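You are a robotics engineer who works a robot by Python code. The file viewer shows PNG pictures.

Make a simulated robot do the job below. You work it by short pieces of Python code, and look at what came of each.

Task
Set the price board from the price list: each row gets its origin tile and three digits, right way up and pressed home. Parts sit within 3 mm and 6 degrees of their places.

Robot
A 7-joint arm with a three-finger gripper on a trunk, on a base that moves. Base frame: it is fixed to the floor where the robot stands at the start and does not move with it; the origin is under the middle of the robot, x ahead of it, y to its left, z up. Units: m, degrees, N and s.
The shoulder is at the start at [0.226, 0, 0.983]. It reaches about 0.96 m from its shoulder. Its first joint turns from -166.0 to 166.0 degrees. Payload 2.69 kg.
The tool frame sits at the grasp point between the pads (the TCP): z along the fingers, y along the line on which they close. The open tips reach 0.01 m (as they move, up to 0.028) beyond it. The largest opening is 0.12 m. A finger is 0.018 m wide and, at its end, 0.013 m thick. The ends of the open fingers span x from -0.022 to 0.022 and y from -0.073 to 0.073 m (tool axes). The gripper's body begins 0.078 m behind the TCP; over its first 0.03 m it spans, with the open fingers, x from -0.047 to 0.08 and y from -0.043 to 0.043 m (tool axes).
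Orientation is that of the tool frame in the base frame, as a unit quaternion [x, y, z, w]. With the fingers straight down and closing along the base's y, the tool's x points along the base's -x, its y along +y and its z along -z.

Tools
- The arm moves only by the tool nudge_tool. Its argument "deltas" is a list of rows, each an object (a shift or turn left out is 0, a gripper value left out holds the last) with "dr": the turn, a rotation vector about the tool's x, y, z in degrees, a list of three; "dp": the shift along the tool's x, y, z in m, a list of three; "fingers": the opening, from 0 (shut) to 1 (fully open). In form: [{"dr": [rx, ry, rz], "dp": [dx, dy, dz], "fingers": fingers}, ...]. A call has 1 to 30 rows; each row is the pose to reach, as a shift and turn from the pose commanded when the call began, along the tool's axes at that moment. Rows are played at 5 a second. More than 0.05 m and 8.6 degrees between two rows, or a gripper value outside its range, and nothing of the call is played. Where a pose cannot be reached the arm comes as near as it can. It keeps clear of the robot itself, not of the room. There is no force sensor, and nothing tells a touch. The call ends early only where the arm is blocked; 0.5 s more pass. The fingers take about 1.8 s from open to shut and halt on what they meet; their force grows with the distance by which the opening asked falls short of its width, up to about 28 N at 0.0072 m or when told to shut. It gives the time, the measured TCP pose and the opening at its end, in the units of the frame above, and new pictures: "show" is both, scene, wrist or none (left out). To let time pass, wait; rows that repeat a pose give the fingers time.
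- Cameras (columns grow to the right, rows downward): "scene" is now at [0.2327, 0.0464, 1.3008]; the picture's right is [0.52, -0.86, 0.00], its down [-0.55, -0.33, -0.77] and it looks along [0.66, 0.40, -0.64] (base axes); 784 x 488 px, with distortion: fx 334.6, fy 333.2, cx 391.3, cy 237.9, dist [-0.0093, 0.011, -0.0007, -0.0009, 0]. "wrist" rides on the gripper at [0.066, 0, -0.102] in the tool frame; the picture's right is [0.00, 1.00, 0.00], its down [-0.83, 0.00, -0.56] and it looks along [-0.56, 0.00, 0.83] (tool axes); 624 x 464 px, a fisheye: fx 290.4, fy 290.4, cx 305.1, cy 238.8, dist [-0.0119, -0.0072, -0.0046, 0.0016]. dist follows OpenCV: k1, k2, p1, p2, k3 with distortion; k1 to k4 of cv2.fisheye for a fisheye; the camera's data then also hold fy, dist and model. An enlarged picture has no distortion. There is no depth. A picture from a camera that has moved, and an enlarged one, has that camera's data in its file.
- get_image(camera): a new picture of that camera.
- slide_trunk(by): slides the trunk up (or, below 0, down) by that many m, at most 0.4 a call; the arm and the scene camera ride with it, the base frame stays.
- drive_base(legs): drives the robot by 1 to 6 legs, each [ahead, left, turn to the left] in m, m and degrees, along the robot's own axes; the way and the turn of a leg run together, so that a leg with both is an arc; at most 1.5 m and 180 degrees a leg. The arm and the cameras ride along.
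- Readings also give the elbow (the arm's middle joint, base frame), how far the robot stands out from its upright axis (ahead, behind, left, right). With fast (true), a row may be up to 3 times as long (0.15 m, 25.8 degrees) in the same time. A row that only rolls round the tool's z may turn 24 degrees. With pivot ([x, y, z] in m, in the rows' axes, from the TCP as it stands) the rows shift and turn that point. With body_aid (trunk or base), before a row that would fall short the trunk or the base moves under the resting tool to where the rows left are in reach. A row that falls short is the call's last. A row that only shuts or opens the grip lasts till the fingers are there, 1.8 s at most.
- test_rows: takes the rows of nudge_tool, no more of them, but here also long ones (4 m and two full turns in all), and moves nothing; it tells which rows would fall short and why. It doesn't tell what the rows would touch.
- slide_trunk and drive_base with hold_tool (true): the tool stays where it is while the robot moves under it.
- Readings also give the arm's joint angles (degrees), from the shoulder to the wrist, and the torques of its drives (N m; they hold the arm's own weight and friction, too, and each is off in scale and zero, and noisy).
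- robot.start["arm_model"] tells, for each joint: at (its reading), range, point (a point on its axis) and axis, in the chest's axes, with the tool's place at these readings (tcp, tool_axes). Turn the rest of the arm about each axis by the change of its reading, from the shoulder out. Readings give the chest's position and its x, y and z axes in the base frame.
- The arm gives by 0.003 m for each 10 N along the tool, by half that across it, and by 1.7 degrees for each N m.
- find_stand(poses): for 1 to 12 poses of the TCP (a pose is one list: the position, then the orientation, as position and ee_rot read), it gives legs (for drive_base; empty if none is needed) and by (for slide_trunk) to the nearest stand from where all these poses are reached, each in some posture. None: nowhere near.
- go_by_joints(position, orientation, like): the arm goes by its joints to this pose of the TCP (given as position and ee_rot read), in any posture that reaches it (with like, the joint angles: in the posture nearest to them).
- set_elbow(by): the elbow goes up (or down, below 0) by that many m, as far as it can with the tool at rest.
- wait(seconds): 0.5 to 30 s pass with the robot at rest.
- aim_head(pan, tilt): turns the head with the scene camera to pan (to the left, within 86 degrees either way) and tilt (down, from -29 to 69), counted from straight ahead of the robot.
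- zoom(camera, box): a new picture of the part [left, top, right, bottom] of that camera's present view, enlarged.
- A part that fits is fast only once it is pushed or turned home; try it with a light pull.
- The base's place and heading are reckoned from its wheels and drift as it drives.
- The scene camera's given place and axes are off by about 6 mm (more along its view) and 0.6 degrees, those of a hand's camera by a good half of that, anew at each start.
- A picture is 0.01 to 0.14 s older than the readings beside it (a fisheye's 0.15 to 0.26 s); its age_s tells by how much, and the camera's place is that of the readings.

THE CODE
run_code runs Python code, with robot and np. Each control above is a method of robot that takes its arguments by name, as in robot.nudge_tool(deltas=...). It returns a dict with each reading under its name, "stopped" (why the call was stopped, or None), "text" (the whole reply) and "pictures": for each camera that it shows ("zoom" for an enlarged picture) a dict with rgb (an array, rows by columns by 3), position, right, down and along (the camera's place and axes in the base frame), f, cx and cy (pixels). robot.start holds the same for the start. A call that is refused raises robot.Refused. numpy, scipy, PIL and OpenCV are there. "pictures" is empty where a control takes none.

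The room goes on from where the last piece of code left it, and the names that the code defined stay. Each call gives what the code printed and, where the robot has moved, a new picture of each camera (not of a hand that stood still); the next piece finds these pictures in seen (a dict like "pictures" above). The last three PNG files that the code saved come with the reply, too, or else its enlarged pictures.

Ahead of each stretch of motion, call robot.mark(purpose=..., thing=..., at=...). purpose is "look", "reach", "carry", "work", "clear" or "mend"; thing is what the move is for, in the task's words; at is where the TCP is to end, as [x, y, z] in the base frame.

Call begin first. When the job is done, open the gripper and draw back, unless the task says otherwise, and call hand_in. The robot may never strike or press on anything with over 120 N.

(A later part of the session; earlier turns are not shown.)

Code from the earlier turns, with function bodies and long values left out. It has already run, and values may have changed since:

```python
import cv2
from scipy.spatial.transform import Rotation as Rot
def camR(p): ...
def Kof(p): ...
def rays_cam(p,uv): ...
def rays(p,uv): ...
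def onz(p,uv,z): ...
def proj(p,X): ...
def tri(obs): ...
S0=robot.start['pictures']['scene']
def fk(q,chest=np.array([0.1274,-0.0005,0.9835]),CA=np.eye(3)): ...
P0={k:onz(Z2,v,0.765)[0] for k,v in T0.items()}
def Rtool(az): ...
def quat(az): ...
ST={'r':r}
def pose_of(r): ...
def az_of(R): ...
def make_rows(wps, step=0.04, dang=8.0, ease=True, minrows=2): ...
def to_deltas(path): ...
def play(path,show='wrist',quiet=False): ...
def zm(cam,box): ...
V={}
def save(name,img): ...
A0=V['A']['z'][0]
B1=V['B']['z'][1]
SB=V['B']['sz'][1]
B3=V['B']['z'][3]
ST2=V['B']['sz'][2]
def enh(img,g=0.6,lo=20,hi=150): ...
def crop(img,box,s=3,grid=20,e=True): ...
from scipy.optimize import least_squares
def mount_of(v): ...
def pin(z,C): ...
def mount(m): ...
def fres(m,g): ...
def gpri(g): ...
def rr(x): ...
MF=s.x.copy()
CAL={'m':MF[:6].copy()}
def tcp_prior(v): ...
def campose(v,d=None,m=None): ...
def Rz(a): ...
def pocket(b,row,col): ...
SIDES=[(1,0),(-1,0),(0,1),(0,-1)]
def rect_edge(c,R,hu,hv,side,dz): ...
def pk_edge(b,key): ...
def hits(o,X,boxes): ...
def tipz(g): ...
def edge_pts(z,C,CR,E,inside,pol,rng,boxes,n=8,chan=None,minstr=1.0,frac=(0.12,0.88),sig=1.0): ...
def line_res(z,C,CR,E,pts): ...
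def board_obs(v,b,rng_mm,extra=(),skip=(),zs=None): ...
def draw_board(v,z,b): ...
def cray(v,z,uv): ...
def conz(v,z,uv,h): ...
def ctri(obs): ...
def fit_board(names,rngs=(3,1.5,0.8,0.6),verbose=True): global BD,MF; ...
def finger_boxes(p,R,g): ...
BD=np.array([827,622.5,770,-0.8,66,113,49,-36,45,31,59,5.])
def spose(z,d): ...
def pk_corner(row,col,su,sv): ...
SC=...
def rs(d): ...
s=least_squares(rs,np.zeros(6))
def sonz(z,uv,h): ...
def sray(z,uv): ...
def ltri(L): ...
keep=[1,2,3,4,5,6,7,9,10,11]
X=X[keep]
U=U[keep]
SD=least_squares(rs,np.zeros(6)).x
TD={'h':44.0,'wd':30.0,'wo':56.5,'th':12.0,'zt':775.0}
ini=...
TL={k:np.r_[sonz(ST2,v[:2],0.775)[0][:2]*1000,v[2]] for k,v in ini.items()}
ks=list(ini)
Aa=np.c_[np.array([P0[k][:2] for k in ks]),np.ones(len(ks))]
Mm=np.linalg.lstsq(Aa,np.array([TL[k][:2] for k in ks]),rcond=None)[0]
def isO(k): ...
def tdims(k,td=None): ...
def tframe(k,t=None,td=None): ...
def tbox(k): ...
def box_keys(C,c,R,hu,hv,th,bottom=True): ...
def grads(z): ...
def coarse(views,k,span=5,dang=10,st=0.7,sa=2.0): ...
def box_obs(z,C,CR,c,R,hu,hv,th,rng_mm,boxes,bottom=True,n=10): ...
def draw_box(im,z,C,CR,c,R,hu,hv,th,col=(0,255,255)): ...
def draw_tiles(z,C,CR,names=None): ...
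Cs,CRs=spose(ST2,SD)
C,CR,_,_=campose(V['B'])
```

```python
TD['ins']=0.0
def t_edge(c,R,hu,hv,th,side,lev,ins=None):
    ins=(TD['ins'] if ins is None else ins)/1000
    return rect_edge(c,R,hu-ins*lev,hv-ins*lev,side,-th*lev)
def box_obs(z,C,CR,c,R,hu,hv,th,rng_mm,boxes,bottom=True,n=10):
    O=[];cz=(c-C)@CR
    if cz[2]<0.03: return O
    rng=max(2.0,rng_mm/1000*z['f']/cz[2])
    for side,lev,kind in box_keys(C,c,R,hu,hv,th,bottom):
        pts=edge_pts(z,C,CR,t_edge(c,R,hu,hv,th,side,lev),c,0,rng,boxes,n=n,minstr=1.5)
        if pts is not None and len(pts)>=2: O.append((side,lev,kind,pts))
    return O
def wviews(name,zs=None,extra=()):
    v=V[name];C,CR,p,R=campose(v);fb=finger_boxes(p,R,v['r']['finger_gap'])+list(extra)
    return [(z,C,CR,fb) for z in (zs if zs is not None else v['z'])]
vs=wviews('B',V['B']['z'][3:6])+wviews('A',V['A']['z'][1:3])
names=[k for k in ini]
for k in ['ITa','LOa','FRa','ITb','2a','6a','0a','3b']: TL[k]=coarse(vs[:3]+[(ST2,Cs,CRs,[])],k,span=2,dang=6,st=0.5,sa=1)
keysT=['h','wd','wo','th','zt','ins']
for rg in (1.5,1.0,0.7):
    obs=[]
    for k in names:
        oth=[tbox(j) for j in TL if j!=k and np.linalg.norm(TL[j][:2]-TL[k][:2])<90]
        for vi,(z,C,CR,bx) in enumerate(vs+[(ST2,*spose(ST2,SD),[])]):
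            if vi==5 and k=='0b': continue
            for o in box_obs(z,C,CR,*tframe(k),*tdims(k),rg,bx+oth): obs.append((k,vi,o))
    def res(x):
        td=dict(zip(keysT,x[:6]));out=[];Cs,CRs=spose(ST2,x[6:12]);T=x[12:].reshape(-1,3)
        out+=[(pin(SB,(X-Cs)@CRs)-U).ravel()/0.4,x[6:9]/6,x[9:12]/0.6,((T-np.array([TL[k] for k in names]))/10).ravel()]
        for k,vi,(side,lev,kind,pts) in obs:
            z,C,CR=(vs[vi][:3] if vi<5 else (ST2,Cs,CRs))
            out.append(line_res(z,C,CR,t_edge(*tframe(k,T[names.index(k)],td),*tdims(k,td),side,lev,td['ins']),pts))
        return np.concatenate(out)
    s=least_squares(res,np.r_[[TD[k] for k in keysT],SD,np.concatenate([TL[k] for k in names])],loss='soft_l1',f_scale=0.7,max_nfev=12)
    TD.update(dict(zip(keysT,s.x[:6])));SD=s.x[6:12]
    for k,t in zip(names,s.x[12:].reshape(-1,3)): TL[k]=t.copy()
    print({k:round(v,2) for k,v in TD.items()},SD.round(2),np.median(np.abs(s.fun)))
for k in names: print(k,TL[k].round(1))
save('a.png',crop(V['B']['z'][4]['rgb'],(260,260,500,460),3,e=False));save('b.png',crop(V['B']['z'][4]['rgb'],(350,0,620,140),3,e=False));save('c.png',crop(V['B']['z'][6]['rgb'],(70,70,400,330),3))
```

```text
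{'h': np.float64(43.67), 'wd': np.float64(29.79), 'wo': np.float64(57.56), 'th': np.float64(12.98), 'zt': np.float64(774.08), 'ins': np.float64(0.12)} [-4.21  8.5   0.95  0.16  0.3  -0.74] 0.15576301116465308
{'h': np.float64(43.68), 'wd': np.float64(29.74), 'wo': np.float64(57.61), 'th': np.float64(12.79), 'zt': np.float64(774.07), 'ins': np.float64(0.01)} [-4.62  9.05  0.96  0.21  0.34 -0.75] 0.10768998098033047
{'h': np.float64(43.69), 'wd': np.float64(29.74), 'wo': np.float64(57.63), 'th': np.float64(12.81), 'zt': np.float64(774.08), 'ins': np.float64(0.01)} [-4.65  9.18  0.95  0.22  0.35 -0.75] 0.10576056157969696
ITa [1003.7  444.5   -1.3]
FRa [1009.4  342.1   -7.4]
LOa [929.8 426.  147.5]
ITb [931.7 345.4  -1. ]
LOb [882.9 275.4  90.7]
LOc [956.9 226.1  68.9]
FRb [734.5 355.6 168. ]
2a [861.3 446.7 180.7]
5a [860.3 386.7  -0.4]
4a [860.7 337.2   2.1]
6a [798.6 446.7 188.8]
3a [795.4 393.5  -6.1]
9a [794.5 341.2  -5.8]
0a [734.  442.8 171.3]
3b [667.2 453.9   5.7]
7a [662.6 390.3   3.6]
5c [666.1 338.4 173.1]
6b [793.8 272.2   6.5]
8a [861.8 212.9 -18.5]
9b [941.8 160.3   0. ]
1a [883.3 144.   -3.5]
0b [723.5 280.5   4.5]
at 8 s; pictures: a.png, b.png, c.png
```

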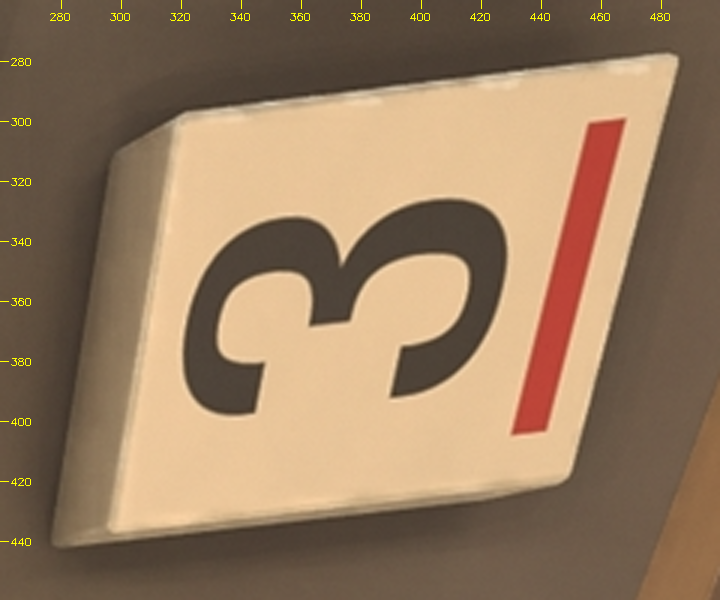

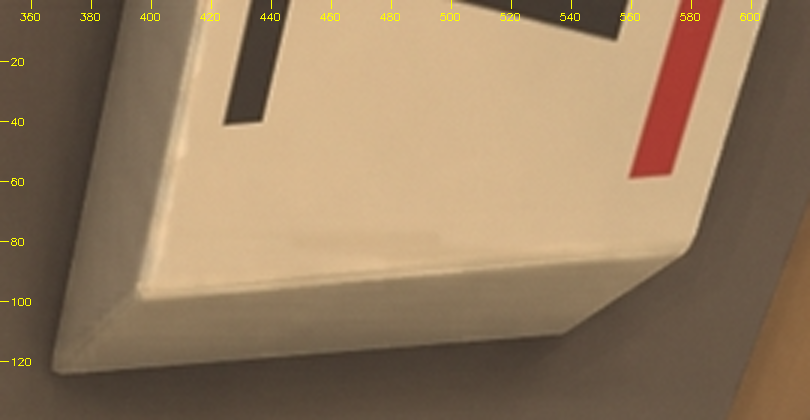

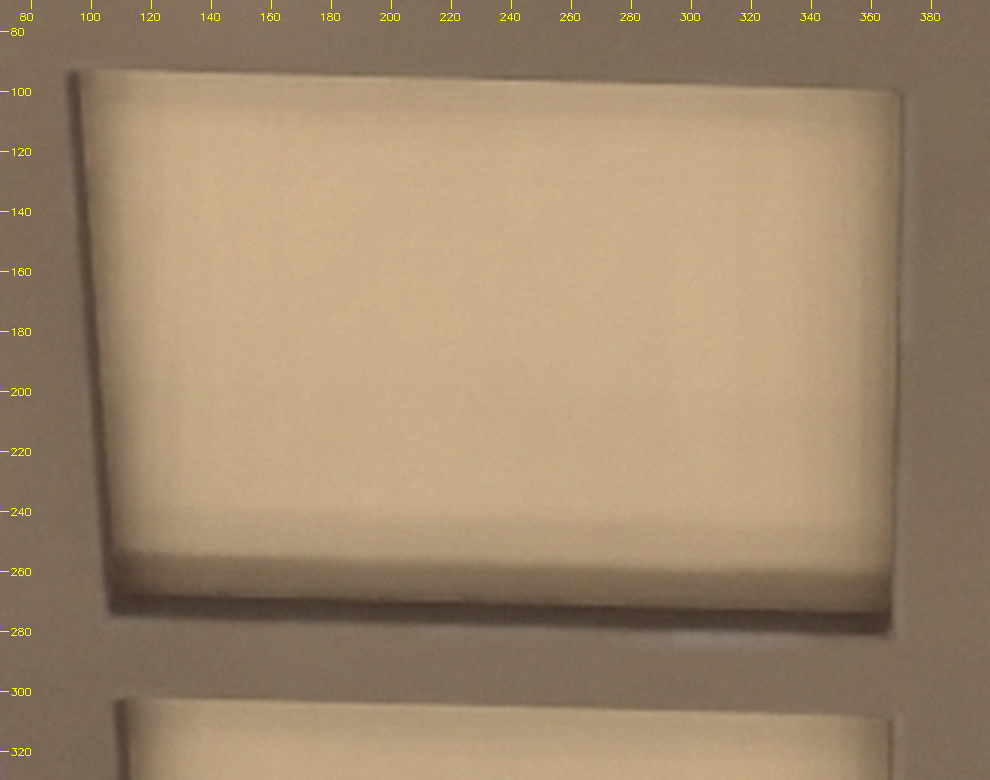

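```python
def board_obs(v,b,rng_mm,extra=(),skip=(),zs=None):
    C,CR,p,R=campose(v);boxes=finger_boxes(p,R,v['r']['finger_gap'])+list(extra);O=[]
    for z in (zs if zs is not None else v['z']):
        if 'log' not in z: z['log']={'rgb':z['rgb'],'fl':(80*np.log(z['rgb'].astype(np.float32)+4)),'f':z['f'],'cx':z['cx'],'cy':z['cy']}
        for row in range(5):
            for col in range(4):
                if (row,col) in skip: continue
                c,a,hu,hv=pocket(b,row,col);loc=(C-c)@Rz(a)
                cz=((c-C)@CR)
                if cz[2]<0.03: continue
                uvc=pin(z,cz[None])[0];sc=z['f']/cz[2]
                if min(uvc)<-0.05*sc or max(uvc)>z['rgb'].shape[1]+0.05*sc: continue
                rng=max(2.0,rng_mm/1000*sc)
                for side,(su,sv) in enumerate(SIDES):
                    vis=(su*loc[0]+sv*loc[1]-(hu if su else hv))/loc[2]
                    if vis>0.01: keys=[(0,1)] if side!=2 else []
                    elif vis<-0.12: keys=[(1,1)]+([(0,-1)] if rng_mm<1.0 else [])
                    elif vis<-0.04: keys=[(1,1)]
                    else: keys=[]
                    for lev,pol in keys:
                        key=(row,col,side,lev)
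                        pts=edge_pts(z['log'],C,CR,pk_edge(b,key),c,pol,rng,boxes,minstr=2.0 if pol>0 else 1.5)
                        if pts is not None and len(pts)>=2: O.append((z,key,pts))
    return O
BD[10]=58.8;BD[5]+=0.5
fit_board(['A','B'],rngs=(0.8,0.6,0.5))
def rectpoly(c,a,hu,hv): return (np.array(c)[:2]+np.array([[hu,hv],[-hu,hv],[-hu,-hv],[hu,-hv]])@Rz(a)[:2,:2].T)
def pdist(P,Q):
    def sd(P,Q):
        m=1e9
        for i in range(4):
            for q in Q:
                a,b=P[i],P[(i+1)%4];t=np.clip((q-a)@(b-a)/((b-a)@(b-a)),0,1);m=min(m,np.linalg.norm(q-a-t*(b-a)))
        return m
    if cv2.intersectConvexConvex(P.astype(np.float32),Q.astype(np.float32))[0]>0: return -1
    return min(sd(P,Q),sd(Q,P))
def clearance(k,gap,gone=(),shift=0):
    t=TL[k];u=Rz(t[2])[:2,0];out=[]
    for s,hw in((1,9.5),(-1,22.5)):
        Fp=rectpoly(t[:2]+u*(s*(gap/2+7)+shift),t[2],7,hw)
        d=[(pdist(Fp,rectpoly(TL[j],TL[j][2],22,29 if isO(j) else 15)),j) for j in TL if j!=k and j not in gone and np.linalg.norm(TL[j][:2]-t[:2])<130]
        m=min(d) if d else (99,'');out.append((round(float(m[0]),1),m[1]))
    return out
for k in TL: print(k,clearance(k,52))
ZL=V['A']['sz'][0]
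print('list bottom',sonz(ZL,[(556,462)],0.761),sonz(V['B']['sz'][0],[(733,445),(80,428)],0.761))
print('top right',tri([(ZL,(604,30)),(S0,(508,100))])[0])
```

```text
board [827.58 622.43 771.5   -1.08  65.86 111.57  47.84 -35.89  44.81  30.97  58.82   3.6 ] 
 sd [0.58 0.69 0.98 0.11 0.15 0.25 0.11 0.08 0.11 0.07 0.19 0.04]
mount [-2.53 -1.31 -4.48  0.27  0.1  -0.4  26.68 10.07 45.71  9.05 12.91 -0.21  1.73 -0.44] 
 sd [0.33 0.23 0.74 0.07 0.08 0.08]
A [-0.21 -0.47  0.35  0.05  0.04 -0.03] 653 mad px 0.12
B [ 0.21  0.47 -0.35  0.05  0.03 -0.12] 865 mad px 0.13
ITa [(65.1, 'FRa'), (-1.0, 'LOa')]
FRa [(67.8, 'ITa'), (13.6, 'ITb')]
LOa [(7.5, '2a'), (5.6, 'ITa')]
ITb [(14.7, 'FRa'), (8.1, '4a')]
LOb [(7.4, '4a'), (5.8, '8a')]
LOc [(45.3, 'LOb'), (5.4, '9b')]
FRb [(5.4, '5c'), (-1.0, '9a')]
2a [(-1.0, '6a'), (1.1, 'LOa')]
5a [(10.1, 'ITb'), (1.5, '3a')]
4a [(8.4, 'ITb'), (2.1, '9a')]
6a [(0.2, '0a'), (-1.0, '2a')]
3a [(2.2, '5a'), (-1.0, 'FRb')]
9a [(3.1, '4a'), (-1.0, 'FRb')]
0a [(2.7, '3b'), (-1.0, '6a')]
3b [(4.7, '0a'), (24.5, '7a')]
7a [(14.5, 'FRb'), (13.1, '5c')]
5c [(23.0, '7a'), (1.3, 'FRb')]
6b [(19.4, 'LOb'), (6.6, '0b')]
8a [(20.3, 'LOc'), (3.1, '1b')]
9b [(25.4, 'LOc'), (-1.0, '1a')]
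1a [(-1.0, '9b'), (28.5, '8a')]
0b [(6.9, '6b'), (2.9, '8b')]
1b [(6.1, '2b'), (4.6, '8a')]
5b [(-1.0, '1b'), (54.5, '1b')]
2b [(23.7, '8b'), (5.5, '1b')]
8b [(3.0, '0b'), (44.7, '5c')]
4b [(24.4, '2b'), (61.4, '2b')]
list bottom [[1.0823 0.1873 0.761 ]] [[1.0777 0.1896 0.761 ]
 [1.0832 0.5735 0.761 ]]
top right [1.0868 0.2345 1.0567]
at 8 s; pictures: none, as the robot has not moved
```

```python
def room(k,gone,gap,shift,lat=0):
    t=TL[k];Rk=Rz(t[2]);u=Rk[:2,0];v=Rk[:2,1];m=[]
    for s,hw in((1,9.0),(-1,22.0)):
        Fp=rectpoly(t[:2]+u*(s*(gap/2+6.5)+shift)+v*lat,t[2],6.5,hw)
        d=[pdist(Fp,rectpoly(TL[j],TL[j][2],22,29 if isO(j) else 15)) for j in TL if j!=k and j not in gone and np.linalg.norm(TL[j][:2]-t[:2])<110]
        m+=[min(d+[50]),gap/2+s*shift-22]
    return m
def best_grip(k,gone):
    best=None
    for gap in (52,51,50,49,48,47):
        for sh in (0,0.5,-0.5,1,-1,1.5,-1.5):
            m=room(k,gone,gap,sh);sc=min(min(m),3.5)-0.05*abs(sh)+0.01*gap
            if best is None or sc>best[0]: best=(sc,gap,sh,np.round(m,1))
    return best[1:]
for k,gone in [('FRb',[]),('FRb',['5c','9a']),('9a',[]),('9a',['4a']),('9b',[]),('1a',[]),('1b',[]),('2a',[]),('2a',['6a']),('2b',[]),('3a',[]),('3a',['FRb','5a']),('5a',[]),('5a',['3a']),('4a',[]),('5b',[]),('5b',['1b']),('5c',[]),('0b',[]),('8b',[]),('8a',[]),('3b',[])]:
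    print(k,gone,best_grip(k,gone))
```

```text
FRb [] (47, 0, array([8.1, 1.5, 1.7, 1.5]))
FRb ['5c', '9a'] (52, 0, array([13.4,  4. , 10.6,  4. ]))
9a [] (47, 0, array([6.6, 1.5, 1. , 1.5]))
9a ['4a'] (47, 0, array([26.2,  1.5,  1. ,  1.5]))
9b [] (47, 1, array([25.9,  2.5,  0.1,  0.5]))
1a [] (47, -1, array([ 0.5,  0.5, 28.6,  2.5]))
1b [] (52, 0, array([7.1, 4. , 5.6, 4. ]))
2a [] (48, 0, array([2.1, 2. , 3.8, 2. ]))
2a ['6a'] (50, 0, array([31.6,  3. ,  3. ,  3. ]))
2b [] (52, 0, array([24.3,  4. ,  6.5,  4. ]))
3a [] (52, 0, array([ 3.2,  4. , -1. ,  4. ]))
3a ['FRb', '5a'] (52, 0, array([27.9,  4. ,  7.5,  4. ]))
5a [] (51, 0, array([11.7,  3.5,  3. ,  3.5]))
5a ['3a'] (52, 0, array([11.2,  4. , 11.5,  4. ]))
4a [] (51, 0, array([9.9, 3.5, 3.6, 3.5]))
5b [] (52, 0, array([-1.,  4., 50.,  4.]))
5b ['1b'] (52, 0, array([33.6,  4. , 50. ,  4. ]))
5c [] (50, 0, array([23.5,  3. ,  3.3,  3. ]))
0b [] (52, 0, array([7.9, 4. , 3.9, 4. ]))
8b [] (52, 0, array([ 4. ,  4. , 45.1,  4. ]))
8a [] (52, 0, array([21.4,  4. ,  4.3,  4. ]))
3b [] (52, 0, array([ 5.7,  4. , 25. ,  4. ]))
at 8 s; pictures: none, as the robot has not moved
```

```python
for uv in [(556,462),(604,30)]:
    C,d=sray(ZL,uv);print(C+d*(0.188-C[1])/d[1])
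ZMAT=(TD['zt']-TD['th'])/1000
GH=0.006  # tips above the tile's bottom
def grasp_z(): return ZMAT+GH+tipz(0.044)
def az_for(k):
    a=270+((TL[k][2]+180)%360-180)
    return a-360 if a>400 else a
k='LOb';g=np.r_[TL[k][:2]/1000,grasp_z()];print(g,az_for(k))
path=make_rows([((0.85,0.40,0.90),az_for(k)-42,0.46),(g+[0,0,0.03],az_for(k),52/120)])
print(len(path),robot.test_rows(deltas=to_deltas(path))['text'])
for kk in ['FRa','ITb','LOc','5b','FRb','2a','2b','1b','5c','7a','4b']:
    gg=np.r_[TL[kk][:2]/1000,grasp_z()];pp=make_rows([(gg+[0,0,0.04],az_for(kk),0.5),(gg,az_for(kk),0.5)])
    print(kk,round(az_for(kk)),len(pp),robot.test_rows(deltas=to_deltas(pp[:30]))['text'])
```

```text
[1.0807 0.188  0.7622]
[1.2275 0.188  1.0236]
[0.8829 0.2754 0.795 ] 360.7436796200257
12 every row is in reach
FRa 263 14 every row is in reach
ITb 269 12 every row is in reach
LOc 339 18 every row is in reach
5b 350 20 every row is in reach
FRb 78 47 every row is in reach
2a 91 44 every row is in reach
2b 90 44 every row is in reach
1b 95 43 every row is in reach
5c 83 46 every row is in reach
7a 274 10 every row is in reach
4b 280 19 every row is in reach
at 8 s; pictures: scene, wrist
```

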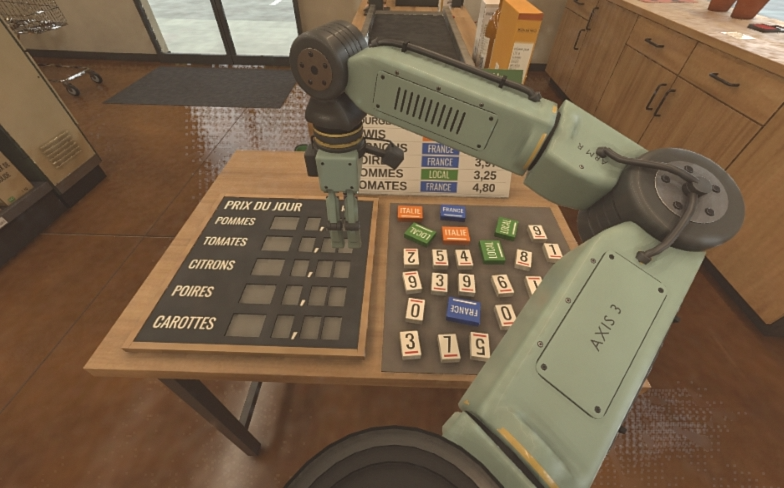

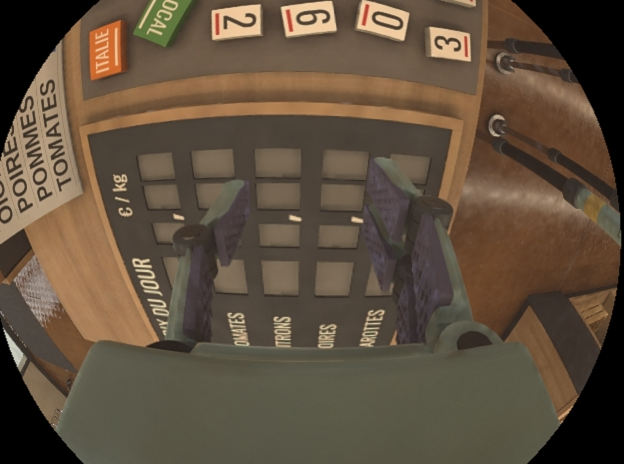

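```python
def view(name,r,zs=None):
    v={'r':r,'w':r['pictures']['wrist'],'cmd':(ST['p'].copy(),ST['R'].copy()),'d':np.zeros(6)}
    if 'scene' in r['pictures']: v['s']=r['pictures']['scene']
    v['z']=[zm('wrist',b) for b in (zs or [])];V[name]=v;campose(v);return v
V['B']['cmd']=(ST['p'].copy(),ST['R'].copy())
robot.mark(purpose='reach',thing='LOCAL origin tile',at=g.tolist())
r=play(path,show='both')
v=view('C',r,[[215,90,395,270],[60,60,260,260],[350,60,550,260],[200,0,410,130],[200,200,400,350]])
v['sz']=[zm('scene',[330,55,535,205])]
print('T0',v['T0'][0],(v['T0'][0]-ST['p'])*1000)
C,CR,p,R=campose(v)
save('a.png',v['sz'][0]['rgb']);save('b.png',draw_tiles(v['z'][0],C,CR));save('c.png',draw_tiles(v['z'][1],C,CR))
```

```text
t 11.3 pos [0.883 0.274 0.828] err mm [ 0.1 -1.4  3. ] rot [-0.23  0.11  0.17] gap 0.0529 q [70.0, 93.1, -81.4, 93.7, 93.6, -98.7, -156.5] stop None
T0 [0.8822 0.2748 0.8281] [-0.694  -0.6463  3.1212]
at 11 s; pictures: scene, wrist, a.png, b.png, c.png
```

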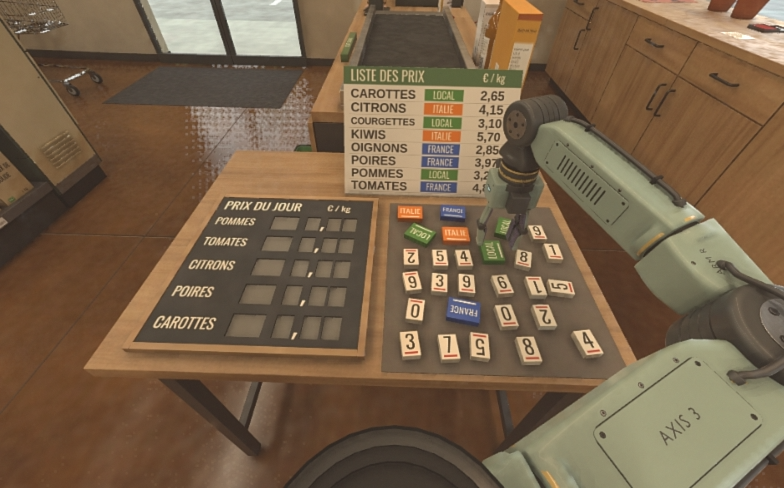

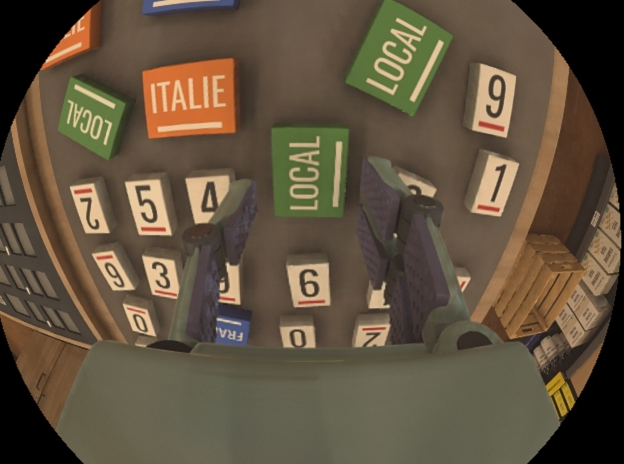

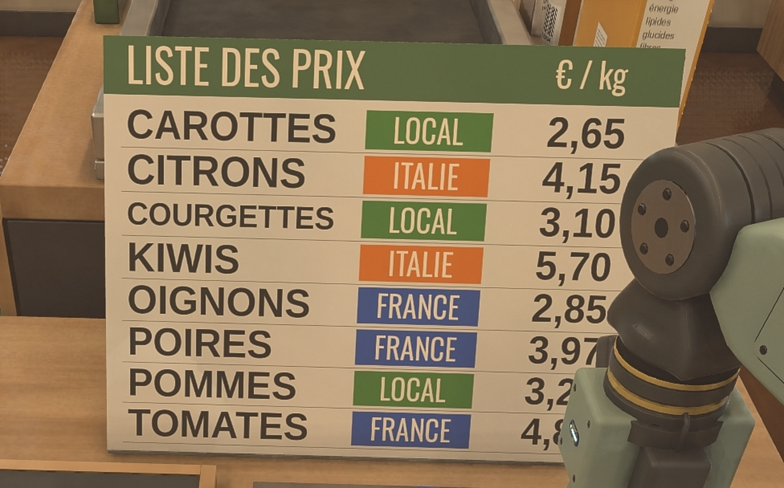

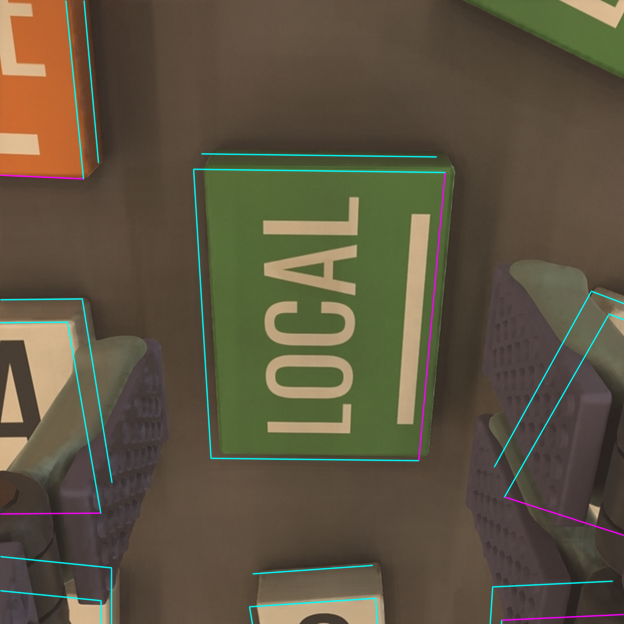

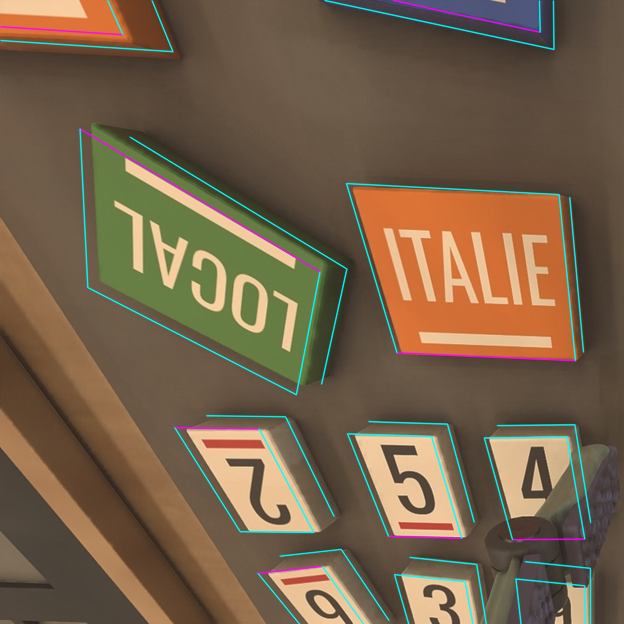

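```python
from scipy.sparse import lil_matrix
import time
TD['ins']=0.0
V['C']['sz']+= [zm('scene',[470,215,630,380]),zm('scene',[385,195,545,370]),zm('scene',[210,195,380,350])]
for nm in 'ABC': V[nm]['mat']=list(TL)
V['A']['zt']=V['A']['z'][1:3];V['B']['zt']=V['B']['z'][3:6];V['C']['zt']=V['C']['z'];V['C']['zb']=[]
SZ=V['C']['sz'][1];Cs,CRs=spose(SZ,SD)
for k in ['1b','5b','2b','8b','4b']:
    TL[k]=coarse([(SZ,Cs,CRs,[])],k,span=6,dang=16);print(k,TL[k].round(1))
def tile_obs(v,rg,names=None,zs=None,extra=()):
    C,CR,p,R=campose(v);fb=finger_boxes(p,R,v['r']['finger_gap'])+list(extra);O=[]
    for k in (names or v['mat']):
        oth=[tbox(j) for j in v['mat'] if j!=k and np.linalg.norm(TL[j][:2]-TL[k][:2])<90]
        for z in (zs if zs is not None else v['zt']):
            for o in box_obs(z,C,CR,*tframe(k),*tdims(k),rg,fb+oth): O.append((k,z,o))
    return O
def fit_view_tiles(v,rngs=(2.5,1.5,0.8),names=None):
    for rg in rngs:
        O=tile_obs(v,rg,names)
        def res(d):
            C,CR,_,_=campose(v,d)
            return np.concatenate([d[:3]/0.7,d[3:]/0.12]+[line_res(z,C,CR,t_edge(*tframe(k),*tdims(k),o[0],o[1]),o[3])/3 for k,z,o in O])
        v['d']=least_squares(res,v['d'],loss='soft_l1').x
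    return v['d']
print(fit_view_tiles(V['C']))
def BA(wn,svs,rngs=(1.0,0.7),free=None):
    global BD,MF,SD
    names=list(TL) if free is None else free;kT=['h','wd','wo','th','zt']
    for rg in rngs:
        blocks=[]
        iB=np.arange(12);iM=np.arange(12,26);iT=np.arange(26,31);iS=np.arange(31,37);n0=37
        iV={k:np.arange(n0+6*i,n0+6*i+6) for i,k in enumerate(wn)};n0+=6*len(wn)
        iZ=[np.arange(n0+6*i,n0+6*i+6) for i in range(len(svs))];n0+=6*len(svs)
        iK={k:np.arange(n0+3*i,n0+3*i+3) for i,k in enumerate(names)};n0+=3*len(names)
        x0=np.r_[BD,MF,[TD[k] for k in kT],SD,np.concatenate([V[k]['d'] for k in wn]),np.zeros(6*len(svs)),np.concatenate([TL[k] for k in names])]
        blocks.append((iM,lambda x:np.r_[fres(x[:6],x[6:])/2.0,x[:3]/3,x[3:6]/0.35,gpri(x[6:])]))
        blocks.append((iS,lambda x:np.r_[x[:3]/8,x[3:]/0.6]))
        for k in names: blocks.append((iK[k],lambda x,t=TL[k].copy():(x-t)/10))
        def sc_pose(z,sd,dz):
            C,CR=spose(z,sd);return C+dz[:3]/1000,Rot.from_rotvec(dz[3:],degrees=True).as_matrix()@CR
        for nm in wn:
            v=V[nm];blocks.append((iV[nm],lambda d:np.r_[d[:3]/0.5,d[3:]/0.1]))
            O=board_obs(v,BD,min(rg,0.7),zs=v.get('zb',[]),extra=v.get('boxes',()),skip=v.get('skip',()))
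            if O:
                def f(x,v=v,O=O):
                    C,CR,_,_=campose(v,x[18:24],x[12:18]);return np.concatenate([line_res(z,C,CR,pk_edge(x[:12],key),pts) for z,key,pts in O])/1.5
                blocks.append((np.r_[iB,iM[:6],iV[nm]],f))
            O=tile_obs(v,rg,extra=v.get('boxes',())) if v.get('zt') else []
            for k in names:
                Ok=[o for o in O if o[0]==k]
                if Ok:
                    def f(x,v=v,Ok=Ok,k=k):
                        td=dict(zip(kT,x[:5]));C,CR,_,_=campose(v,x[11:17],x[5:11]);fr=tframe(k,x[17:20],td)+tdims(k,td)
                        return np.concatenate([line_res(z,C,CR,t_edge(*fr,o[0],o[1]),o[3]) for _,z,o in Ok])/1.5
                    blocks.append((np.r_[iT,iM[:6],iV[nm],iK[k]],f))
        for i,(zs,ks,pk) in enumerate(svs):
            blocks.append((iZ[i],lambda d:np.r_[d[:3]/0.5,d[3:]/0.1]))
            for z in zs:
                C,CR=spose(z,SD)
                for k in ks:
                    if k not in names: continue
                    oth=[tbox(j) for j in ks if j!=k and np.linalg.norm(TL[j][:2]-TL[k][:2])<90]
                    Ok=box_obs(z,C,CR,*tframe(k),*tdims(k),rg*1.5,oth)
                    if Ok:
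                        def f(x,z=z,Ok=Ok,k=k):
                            td=dict(zip(kT,x[:5]));C,CR=sc_pose(z,x[5:11],x[11:17]);fr=tframe(k,x[17:20],td)+tdims(k,td)
                            return np.concatenate([line_res(z,C,CR,t_edge(*fr,o[0],o[1]),o[3]) for o in Ok])/1.5
                        blocks.append((np.r_[iT,iS,iZ[i],iK[k]],f))
        x=x0.copy()
        for it in range(5):
            H=np.eye(n0)*1e-6;gv=np.zeros(n0);allr=[]
            for idx,f in blocks:
                xx=x[idx];r0=f(xx);J=np.empty((len(r0),len(idx)))
                for j in range(len(idx)):
                    x2=xx.copy();x2[j]+=1e-3;J[:,j]=(f(x2)-r0)/1e-3
                w=1/(1+(r0/0.7)**2) if len(idx)>14 else 1/np.sqrt(1+(r0/2)**2)
                H[np.ix_(idx,idx)]+=J.T@(J*w[:,None]);gv[idx]+=J.T@(w*r0);allr.append(r0)
            x-=np.linalg.solve(H,gv)
        BD=x[iB].copy();MF=x[iM].copy();CAL['m']=MF[:6].copy();TD.update(dict(zip(kT,x[iT].tolist())));SD=x[iS].copy()
        for k in wn: V[k]['d']=x[iV[k]].copy()
        for k in names: TL[k]=x[iK[k]].copy()
    sd=np.sqrt(np.diag(np.linalg.inv(H)))
    print('board',BD.round(2));print('mount',MF.round(2),sd[12:18].round(2));print({k:round(v,2) for k,v in TD.items()},sd[iT].round(2),'SD',SD.round(2),'mad',np.median(np.abs(np.concatenate(allr))).round(3))
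    for k in wn:
        v=V[k];_,_,p,R=campose(v)
        print(k,v['d'].round(2),'act-cmd',((p-v['cmd'][0])*1000).round(2) if 'cmd' in v else '',Rot.from_matrix(R@v['cmd'][1].T).as_rotvec(degrees=True).round(2) if 'cmd' in v else '')
t0=time.time()
SVS=[([ST2],[k for k in ini if k!='0b'],None),(V['C']['sz'][1:3],[k for k in TL if k not in('LOb','LOc','9b','FRa')],None)]
BA(['A','B','C'],SVS,rngs=(1.5,1.0,0.7));print(time.time()-t0)
for k in TL: print(k,TL[k].round(1),end='; ')
C,CR,p,R=campose(V['C'])
save('a.png',draw_tiles(SZ,*spose(SZ,SD)));save('b.png',draw_tiles(V['C']['z'][0],C,CR));save('c.png',draw_tiles(V['C']['z'][1],C,CR))
```

```text
1b [791.1 208.1 181. ]
5b [789.8 160.   82. ]
2b [725.9 212.3 182. ]
8b [660.7 258.6   3. ]
4b [674.3 155.1   8. ]
[-0.4069  0.6922  0.7778  0.3361  0.0536 -0.5655]
board [827.95 622.08 770.82  -1.06  66.   111.8   47.94 -35.96  44.91  31.04  58.9    3.6 ]
mount [-2.4  -0.97 -4.77  0.38  0.12 -0.31 26.76 10.08 45.83  9.06 12.93 -0.11  1.75 -0.43] [0.23 0.17 0.62 0.06 0.06 0.06]
{'h': 43.77, 'wd': 29.8, 'wo': 57.51, 'th': 12.82, 'zt': 773.62, 'ins': 0.0} [0.06 0.05 0.1  0.06 0.71] SD [-4.15  9.32  0.18  0.23  0.3  -0.74] mad 0.065
A [-0.49 -0.35  0.27  0.12  0.04  0.06] act-cmd  
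B [ 0.56  0.05 -0.68  0.05  0.12 -0.02] act-cmd [-0.21 -1.52  0.76] [0.04 0.37 0.12]
C [-0.02  0.27  0.34  0.25  0.02 -0.46] act-cmd [-0.71 -0.37  3.47] [ 0.07  0.17 -0.17]
30.068362712860107
ITa [1004.4  444.2   -1.4]; FRa [1010.1  341.9   -7.2]; LOa [930.2 425.8 147.6]; ITb [932.1 345.2  -1. ]; LOb [883.4 274.1  90.4]; LOc [958.  225.4  68.9]; FRb [734.6 355.2 167.9]; 2a [861.8 446.5 180.7]; 5a [860.8 386.5  -0.6]; 4a [861.1 336.9   2. ]; 6a [798.9 446.5 188.8]; 3a [795.8 393.3  -6.2]; 9a [794.8 340.9  -5.8]; 0a [734.2 442.6 171.3]; 3b [667.2 453.7   5.6]; 7a [662.7 390.1   3.6]; 5c [666.3 338.1 173.1]; 6b [794.  271.8   6.4]; 8a [862.3 212.4 -18.5]; 9b [942.6 159.9   0.1]; 1a [883.8 143.5  -3.4]; 0b [724.  280.4   4.6]; 1b [791.5 207.4 180.2]; 5b [789.9 159.3  82.3]; 2b [725.6 212.1 181.4]; 8b [660.6 258.    2.2]; 4b [674.4 154.7   7.6];
at 11 s; pictures: a.png, b.png, c.png
```

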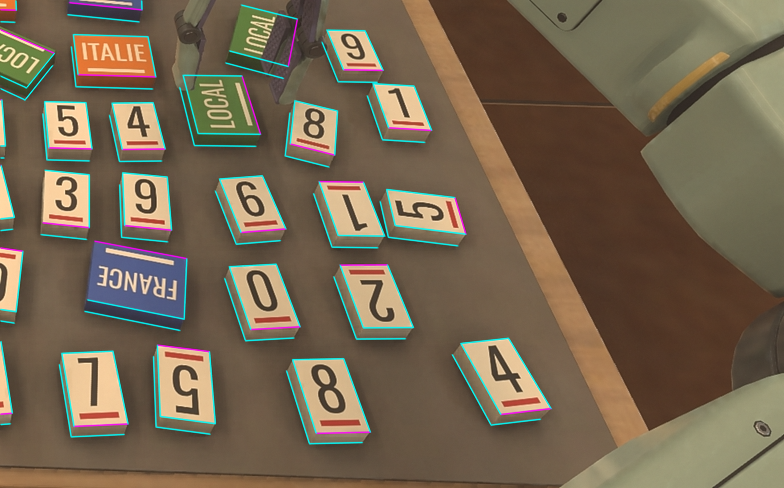

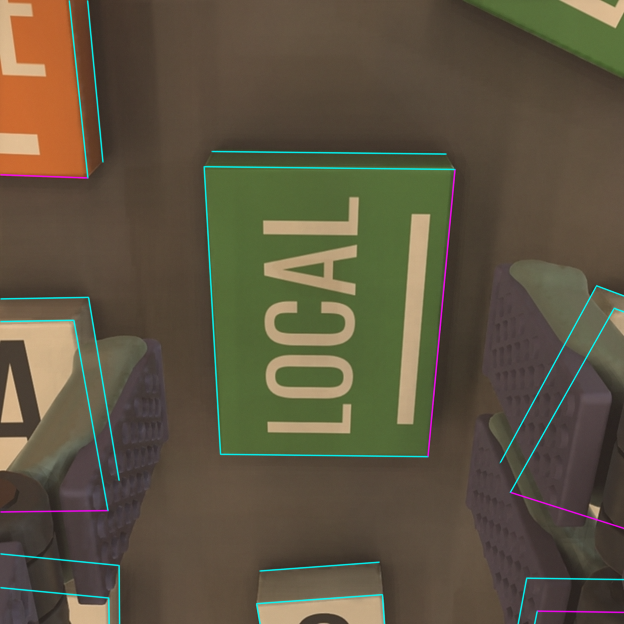

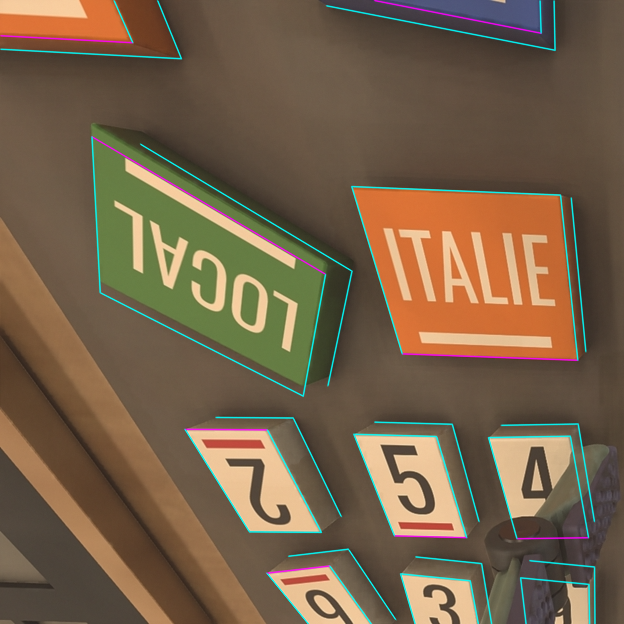

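```python
r2=robot.get_image(camera='wrist');print(r2['text'],{k:v for k,v in r2['pictures']['wrist'].items() if k in('position','along','right','age_s')})
print({k:v for k,v in V['C']['w'].items() if k in('position','along','right','age_s')})
print(V['C']['r']['text'])
a_=cv2.cvtColor(r2['pictures']['wrist']['rgb'],cv2.COLOR_RGB2GRAY)[40:200,120:480].astype(np.float32);b_=cv2.cvtColor(V['C']['w']['rgb'],cv2.COLOR_RGB2GRAY)[40:200,120:480].astype(np.float32)
print(cv2.phaseCorrelate(a_,b_),np.abs(a_-b_).mean())
for nm in 'BC':
    rr_=V[nm]['r'];p,R,_=fk(rr_['joint angles'],np.array(rr_['chest position']),np.array(rr_['chest axes']).T);print(p,rr_['position'],az_of(R),az_of(pose_of(rr_)[1]),az_of(campose(V[nm])[3]),az_of(V[nm]['cmd'][1]))
```

```text
taken {'position': array([0.9477, 0.2771, 0.93  ]), 'right': array([ 0.0199, -0.9998,  0.0022]), 'along': array([-0.5587, -0.0129, -0.8293]), 'age_s': 0.222}
{'position': array([0.9477, 0.2771, 0.93  ]), 'right': array([ 0.0199, -0.9998,  0.0022]), 'along': array([-0.5587, -0.0129, -0.8293]), 'age_s': 0.222}
t: 11.3
position: [0.883, 0.274, 0.828]
ee_rot: [1.0, 0.008, -0.001, 0.002]
finger_gap: 0.0529
joint angles: [70.0, 93.1, -81.4, 93.7, 93.6, -98.7, -156.5]
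joint torques: [-0.4, 17.65, 9.68, 0.95, -0.14, 0.03, -0.12]
elbow: [0.5476, 0.1601, 1.0074]
joints allow a turn about the tool's z of: [330.0, -10.0]
trunk travel left (down, up): [-0.56, 0.053]
robot x, y, heading: [0.1653, 0.4836, 0.1]
stands out: [0.807, 0.306, 0.306, 0.388]
chest position: [0.2875, 0.4851, 0.9865]
chest axes: [[1.0, 0.0044, 0.0], [-0.0044, 1.0, 0.0], [0.0, 0.0, 1.0]]
head pan, tilt: [0.0, 45.0]
((0.00799521325481578, 0.006820066335308184), 0.9931996458106571) 11.3070135
[0.7989 0.5593 0.9315] [0.8, 0.5576, 0.932] 270.02424769720585 270.0 270.11753817078244 270.0
[0.882  0.2751 0.8305] [0.883, 0.274, 0.828] 0.9454125805918485 0.9164810277165446 0.5727988891861086 0.7436796200257351
at 11 s; pictures: none, as the robot has not moved
```

```python
ZMAT=(TD['zt']-12.9)/1000
def act_err(v):
    _,_,p,R=campose(v);return p-v['cmd'][0],(az_of(R)-az_of(v['cmd'][1])+180)%360-180
k='LOb';e,ea=act_err(V['C']);g=np.r_[TL[k][:2]/1000,grasp_z()];print(g,e,ea)
tgt=g-np.r_[e[:2],0.001]
path=make_rows([(tgt,az_for(k)-ea,52/120)],step=0.012)
r=play(path)
v=view('C2',r,[[215,90,395,270],[60,60,260,260],[350,60,550,260],[200,0,410,130]]);v['zt']=v['z'];v['mat']=list(TL)
print(r['chest position'],r['joint torques'])
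fit_view_tiles(v,names=['LOb','LOc','ITb','4a','5a','9b','1a','8a']);print(v['d'],act_err(v),campose(v)[2]-g)
C,CR,p,R=campose(v);save('b.png',draw_tiles(v['z'][0],C,CR))
```

```text
[0.8834 0.2741 0.7944] [-0.0007 -0.0004  0.0035] -0.1708807308396274
t 12.2 pos [0.8838 0.2746 0.7948] err mm [-0.3  0.1  1.4] rot [-0.46  0.34  0.25] gap 0.0529 q [70.1, 91.7, -84.1, 94.2, 92.0, -96.1, -156.3] stop None
[0.2874, 0.4838, 0.9798] [-0.16, 17.4, 10.02, 0.74, -0.13, 0.19, -0.16]
[ 0.5991  0.7918  3.7645 -0.0127 -0.0683  0.155 ] (array([0.0001, 0.0007, 0.0054]), np.float64(0.5530379743245248)) [0.0008 0.0011 0.0044]
at 12 s; pictures: scene, wrist, b.png
```

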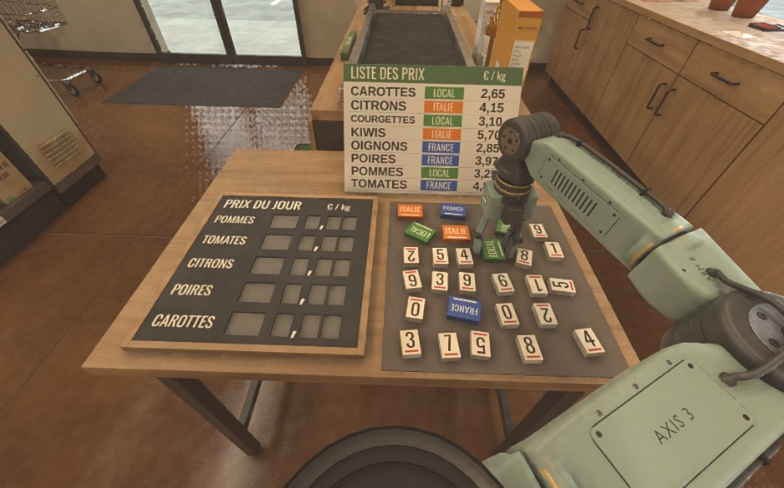

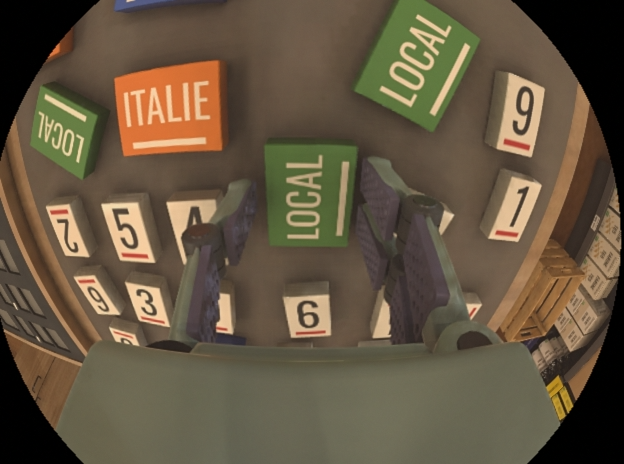

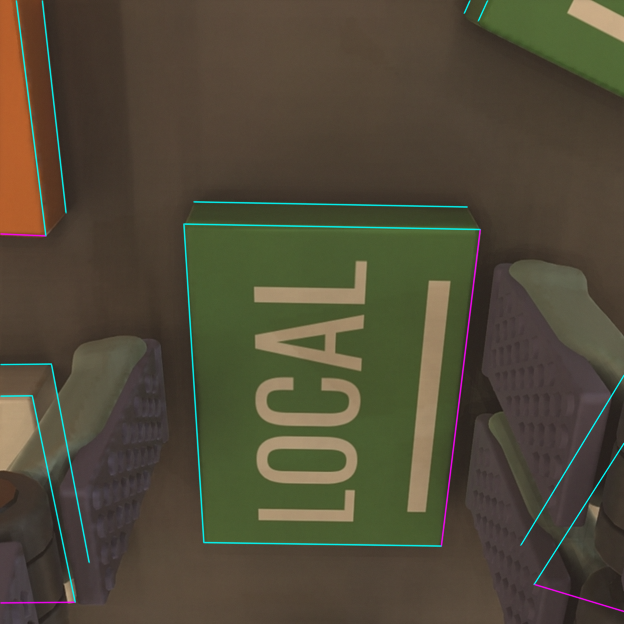

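```python
r2=robot.get_image(camera='wrist');print({k:v for k,v in r2['pictures']['wrist'].items() if k in('position','along','right','age_s')})
print({k:v for k,v in V['C2']['w'].items() if k in('position','along','right','age_s')})
print({k:v for k,v in V['C2']['z'][0].items() if k in('position','along','right','age_s')})
print({k:v for k,v in seen['wrist'].items() if k in('position','along','right','age_s')})
def shift(a,b,box=(120,40,480,200)):
    f=lambda p:cv2.cvtColor(p['rgb'],cv2.COLOR_RGB2GRAY)[box[1]:box[3],box[0]:box[2]].astype(np.float32)
    return cv2.phaseCorrelate(f(a),f(b))
print(shift(r2['pictures']['wrist'],V['C2']['w']),shift(seen['wrist'],V['C2']['w']))
zz=zm('wrist',[215,90,395,270]);print(shift(zz,V['C2']['z'][0],(170,180,490,560)))
print(r2.keys(), r2.get('t'))
```

```text
{'position': array([0.9497, 0.2761, 0.897 ]), 'right': array([ 0.0194, -0.9998,  0.0056]), 'along': array([-0.5592, -0.0154, -0.8289]), 'age_s': 0.217}
{'position': array([0.9497, 0.2761, 0.897 ]), 'right': array([ 0.0194, -0.9998,  0.0056]), 'along': array([-0.5592, -0.0154, -0.8289]), 'age_s': 0.217}
{'position': array([0.9497, 0.2761, 0.897 ]), 'right': array([ 0.0194, -0.9998,  0.0056]), 'along': array([-0.5592, -0.0154, -0.8289]), 'age_s': 0.217}
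{'position': array([0.9497, 0.2761, 0.897 ]), 'right': array([ 0.0194, -0.9998,  0.0056]), 'along': array([-0.5592, -0.0154, -0.8289]), 'age_s': 0.217}
((-0.012545521754702804, 0.008784818545009898), 0.9778961643245485) ((-0.009506269327488326, 0.002238704562060434), 0.9836001549164454)
((0.000517696844326565, 0.007314286559676475), 0.9353680250545343)
dict_keys(['stopped', 'text', 'taken', 'pictures']) None
at 12 s; pictures: 068_zoom.png
```

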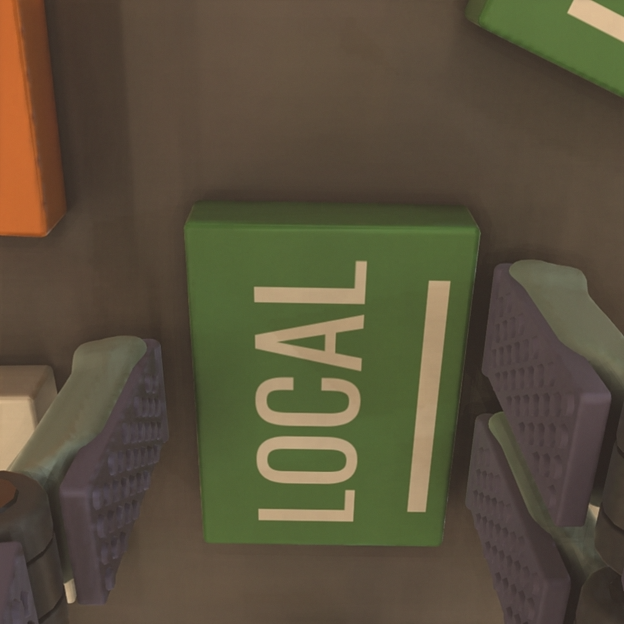

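```python
r=robot.wait(seconds=0.5);print(r['position'],r['ee_rot'],r['chest position'],r['joint angles'],r['t'])
r['pictures']=robot.get_image(camera='wrist')['pictures']
v=view('C3',r,[[215,90,395,270],[60,60,260,260],[350,60,550,260],[200,0,410,130]]);v['zt']=v['z'];v['mat']=list(TL)
print(shift(v['z'][0],V['C2']['z'][0],(170,180,490,560)))
fit_view_tiles(v,rngs=(4,2.5,1.5,0.8),names=['LOb','LOc','ITb','4a','5a','9b','1a','8a']);print(v['T0'][0],v['d'],act_err(v),campose(v)[2]-g)
C,CR,p,R=campose(v);save('b.png',draw_tiles(v['z'][0],C,CR))
```

```text
[0.8838, 0.2747, 0.795] [1.0, 0.007, -0.002, 0.004] [0.2874, 0.4839, 0.9798] [70.1, 91.7, -84.1, 94.2, 92.0, -96.1, -156.3] 12.7
((5.4957705301118835, -12.14376228639739), 0.7447411478186647)
[0.8836 0.2745 0.7953] [ 1.0257 -0.2883 -0.0611 -0.0185  0.007   0.1204] (array([ 0.0005, -0.0003,  0.0018]), np.float64(0.5116585528759572)) [0.0012 0.0001 0.0008]
at 13 s; pictures: scene, wrist, b.png
```

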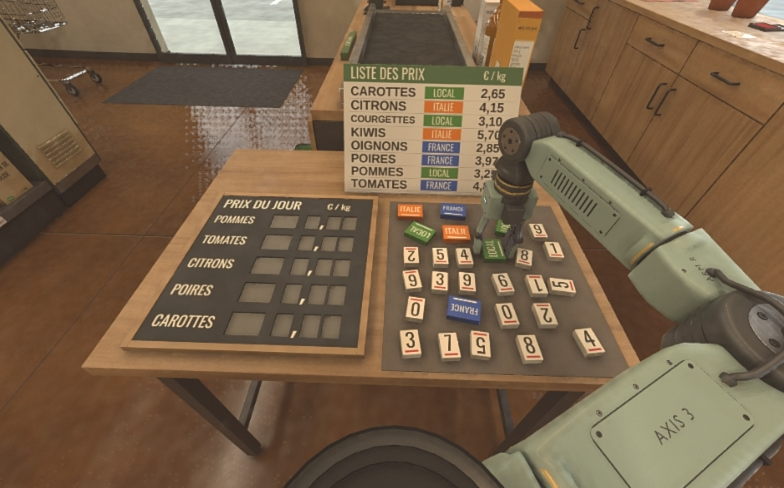

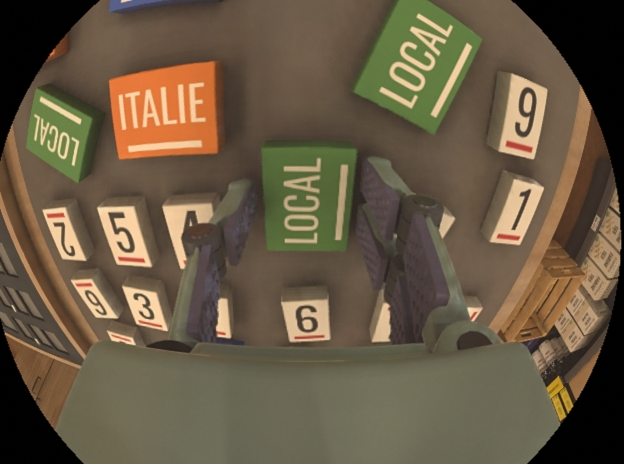

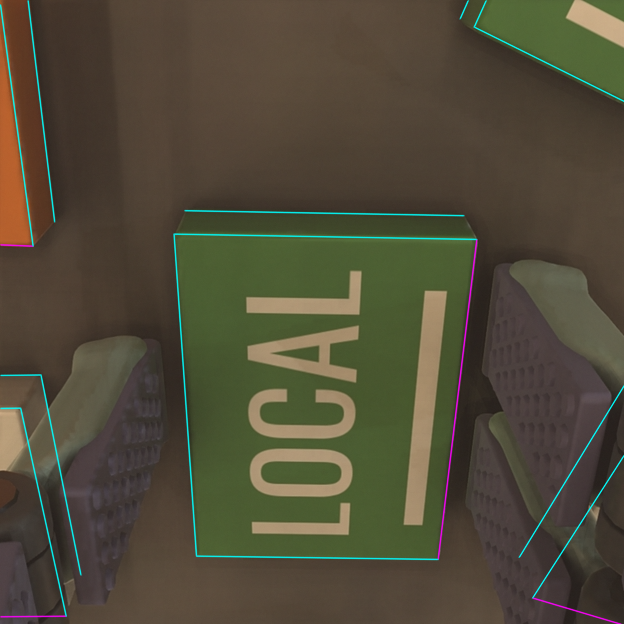

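```python
def hold(path,n=2): return path+[path[-1]]*n
def here(dz=0,f=None,dxy=(0,0),daz=0):
    az=ST['az']+daz
    return (ST['p']+np.array([dxy[0],dxy[1],dz]),Rtool(az),az,ST['f'] if f is None else f)
def chain(first,wps,**kw):
    # rows that follow the rows in first
    old=dict(ST);ST['p'],ST['R'],ST['az'],ST['f']=first[-1]
    try: return first+make_rows(wps,**kw)
    finally: ST.update(old)
ZB=BD[2]/1000
HOV=0.006
def seat_tcp(row,col,off=np.zeros(3),gh=GH):
    c,a,_,_=pocket(BD,row,col);az=270+a
    return np.r_[c[:2]-(Rtool(az)@off)[:2],c[2]+gh+tipz(0.044)],az   # tile bottom level with the rim
def carry_path(first,row,col,off=np.zeros(3),err=np.zeros(3),gh=GH):
    p0,_,az0,_=first[-1];p1,az1=seat_tcp(row,col,off,gh);p1=p1-err
    d=p1-p0;d[2]=0;L=np.linalg.norm(d);u=d/L;zc=0.846
    a=np.r_[p0[:2],p0[2]+0.022];b=np.r_[p1[:2],p1[2]+0.022]
    m1=np.r_[(p0+u*0.035)[:2],zc-0.006];m2=np.r_[(p1-u*0.04)[:2],zc]
    f1=0.035/L;f2=1-0.04/L
    wps=[(a,az0,0),(m1,az0+(az1-az0)*f1,0),(m2,az0+(az1-az0)*(0.5+f2/2),0),(b,az1,0),(p1+[0,0,HOV],az1,0)]
    return chain(first,wps)
robot.mark(purpose='reach',thing='LOCAL origin tile',at=g.tolist())
r=play([here(-0.0008),here(-0.0008,f=0)],show=None)
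print(r['joint torques'])
```

```text
t 14.0 pos [0.8833 0.2741 0.7951] err mm [-0.8 -0.4  2.5] rot [-0.12  0.11 -0.1 ] gap 0.0439 q [70.3, 91.4, -84.0, 94.3, 91.9, -96.1, -155.9] stop None
[-0.46, 17.99, 10.01, 1.33, -0.05, 0.16, -0.11]
at 14 s; pictures: scene, wrist
```

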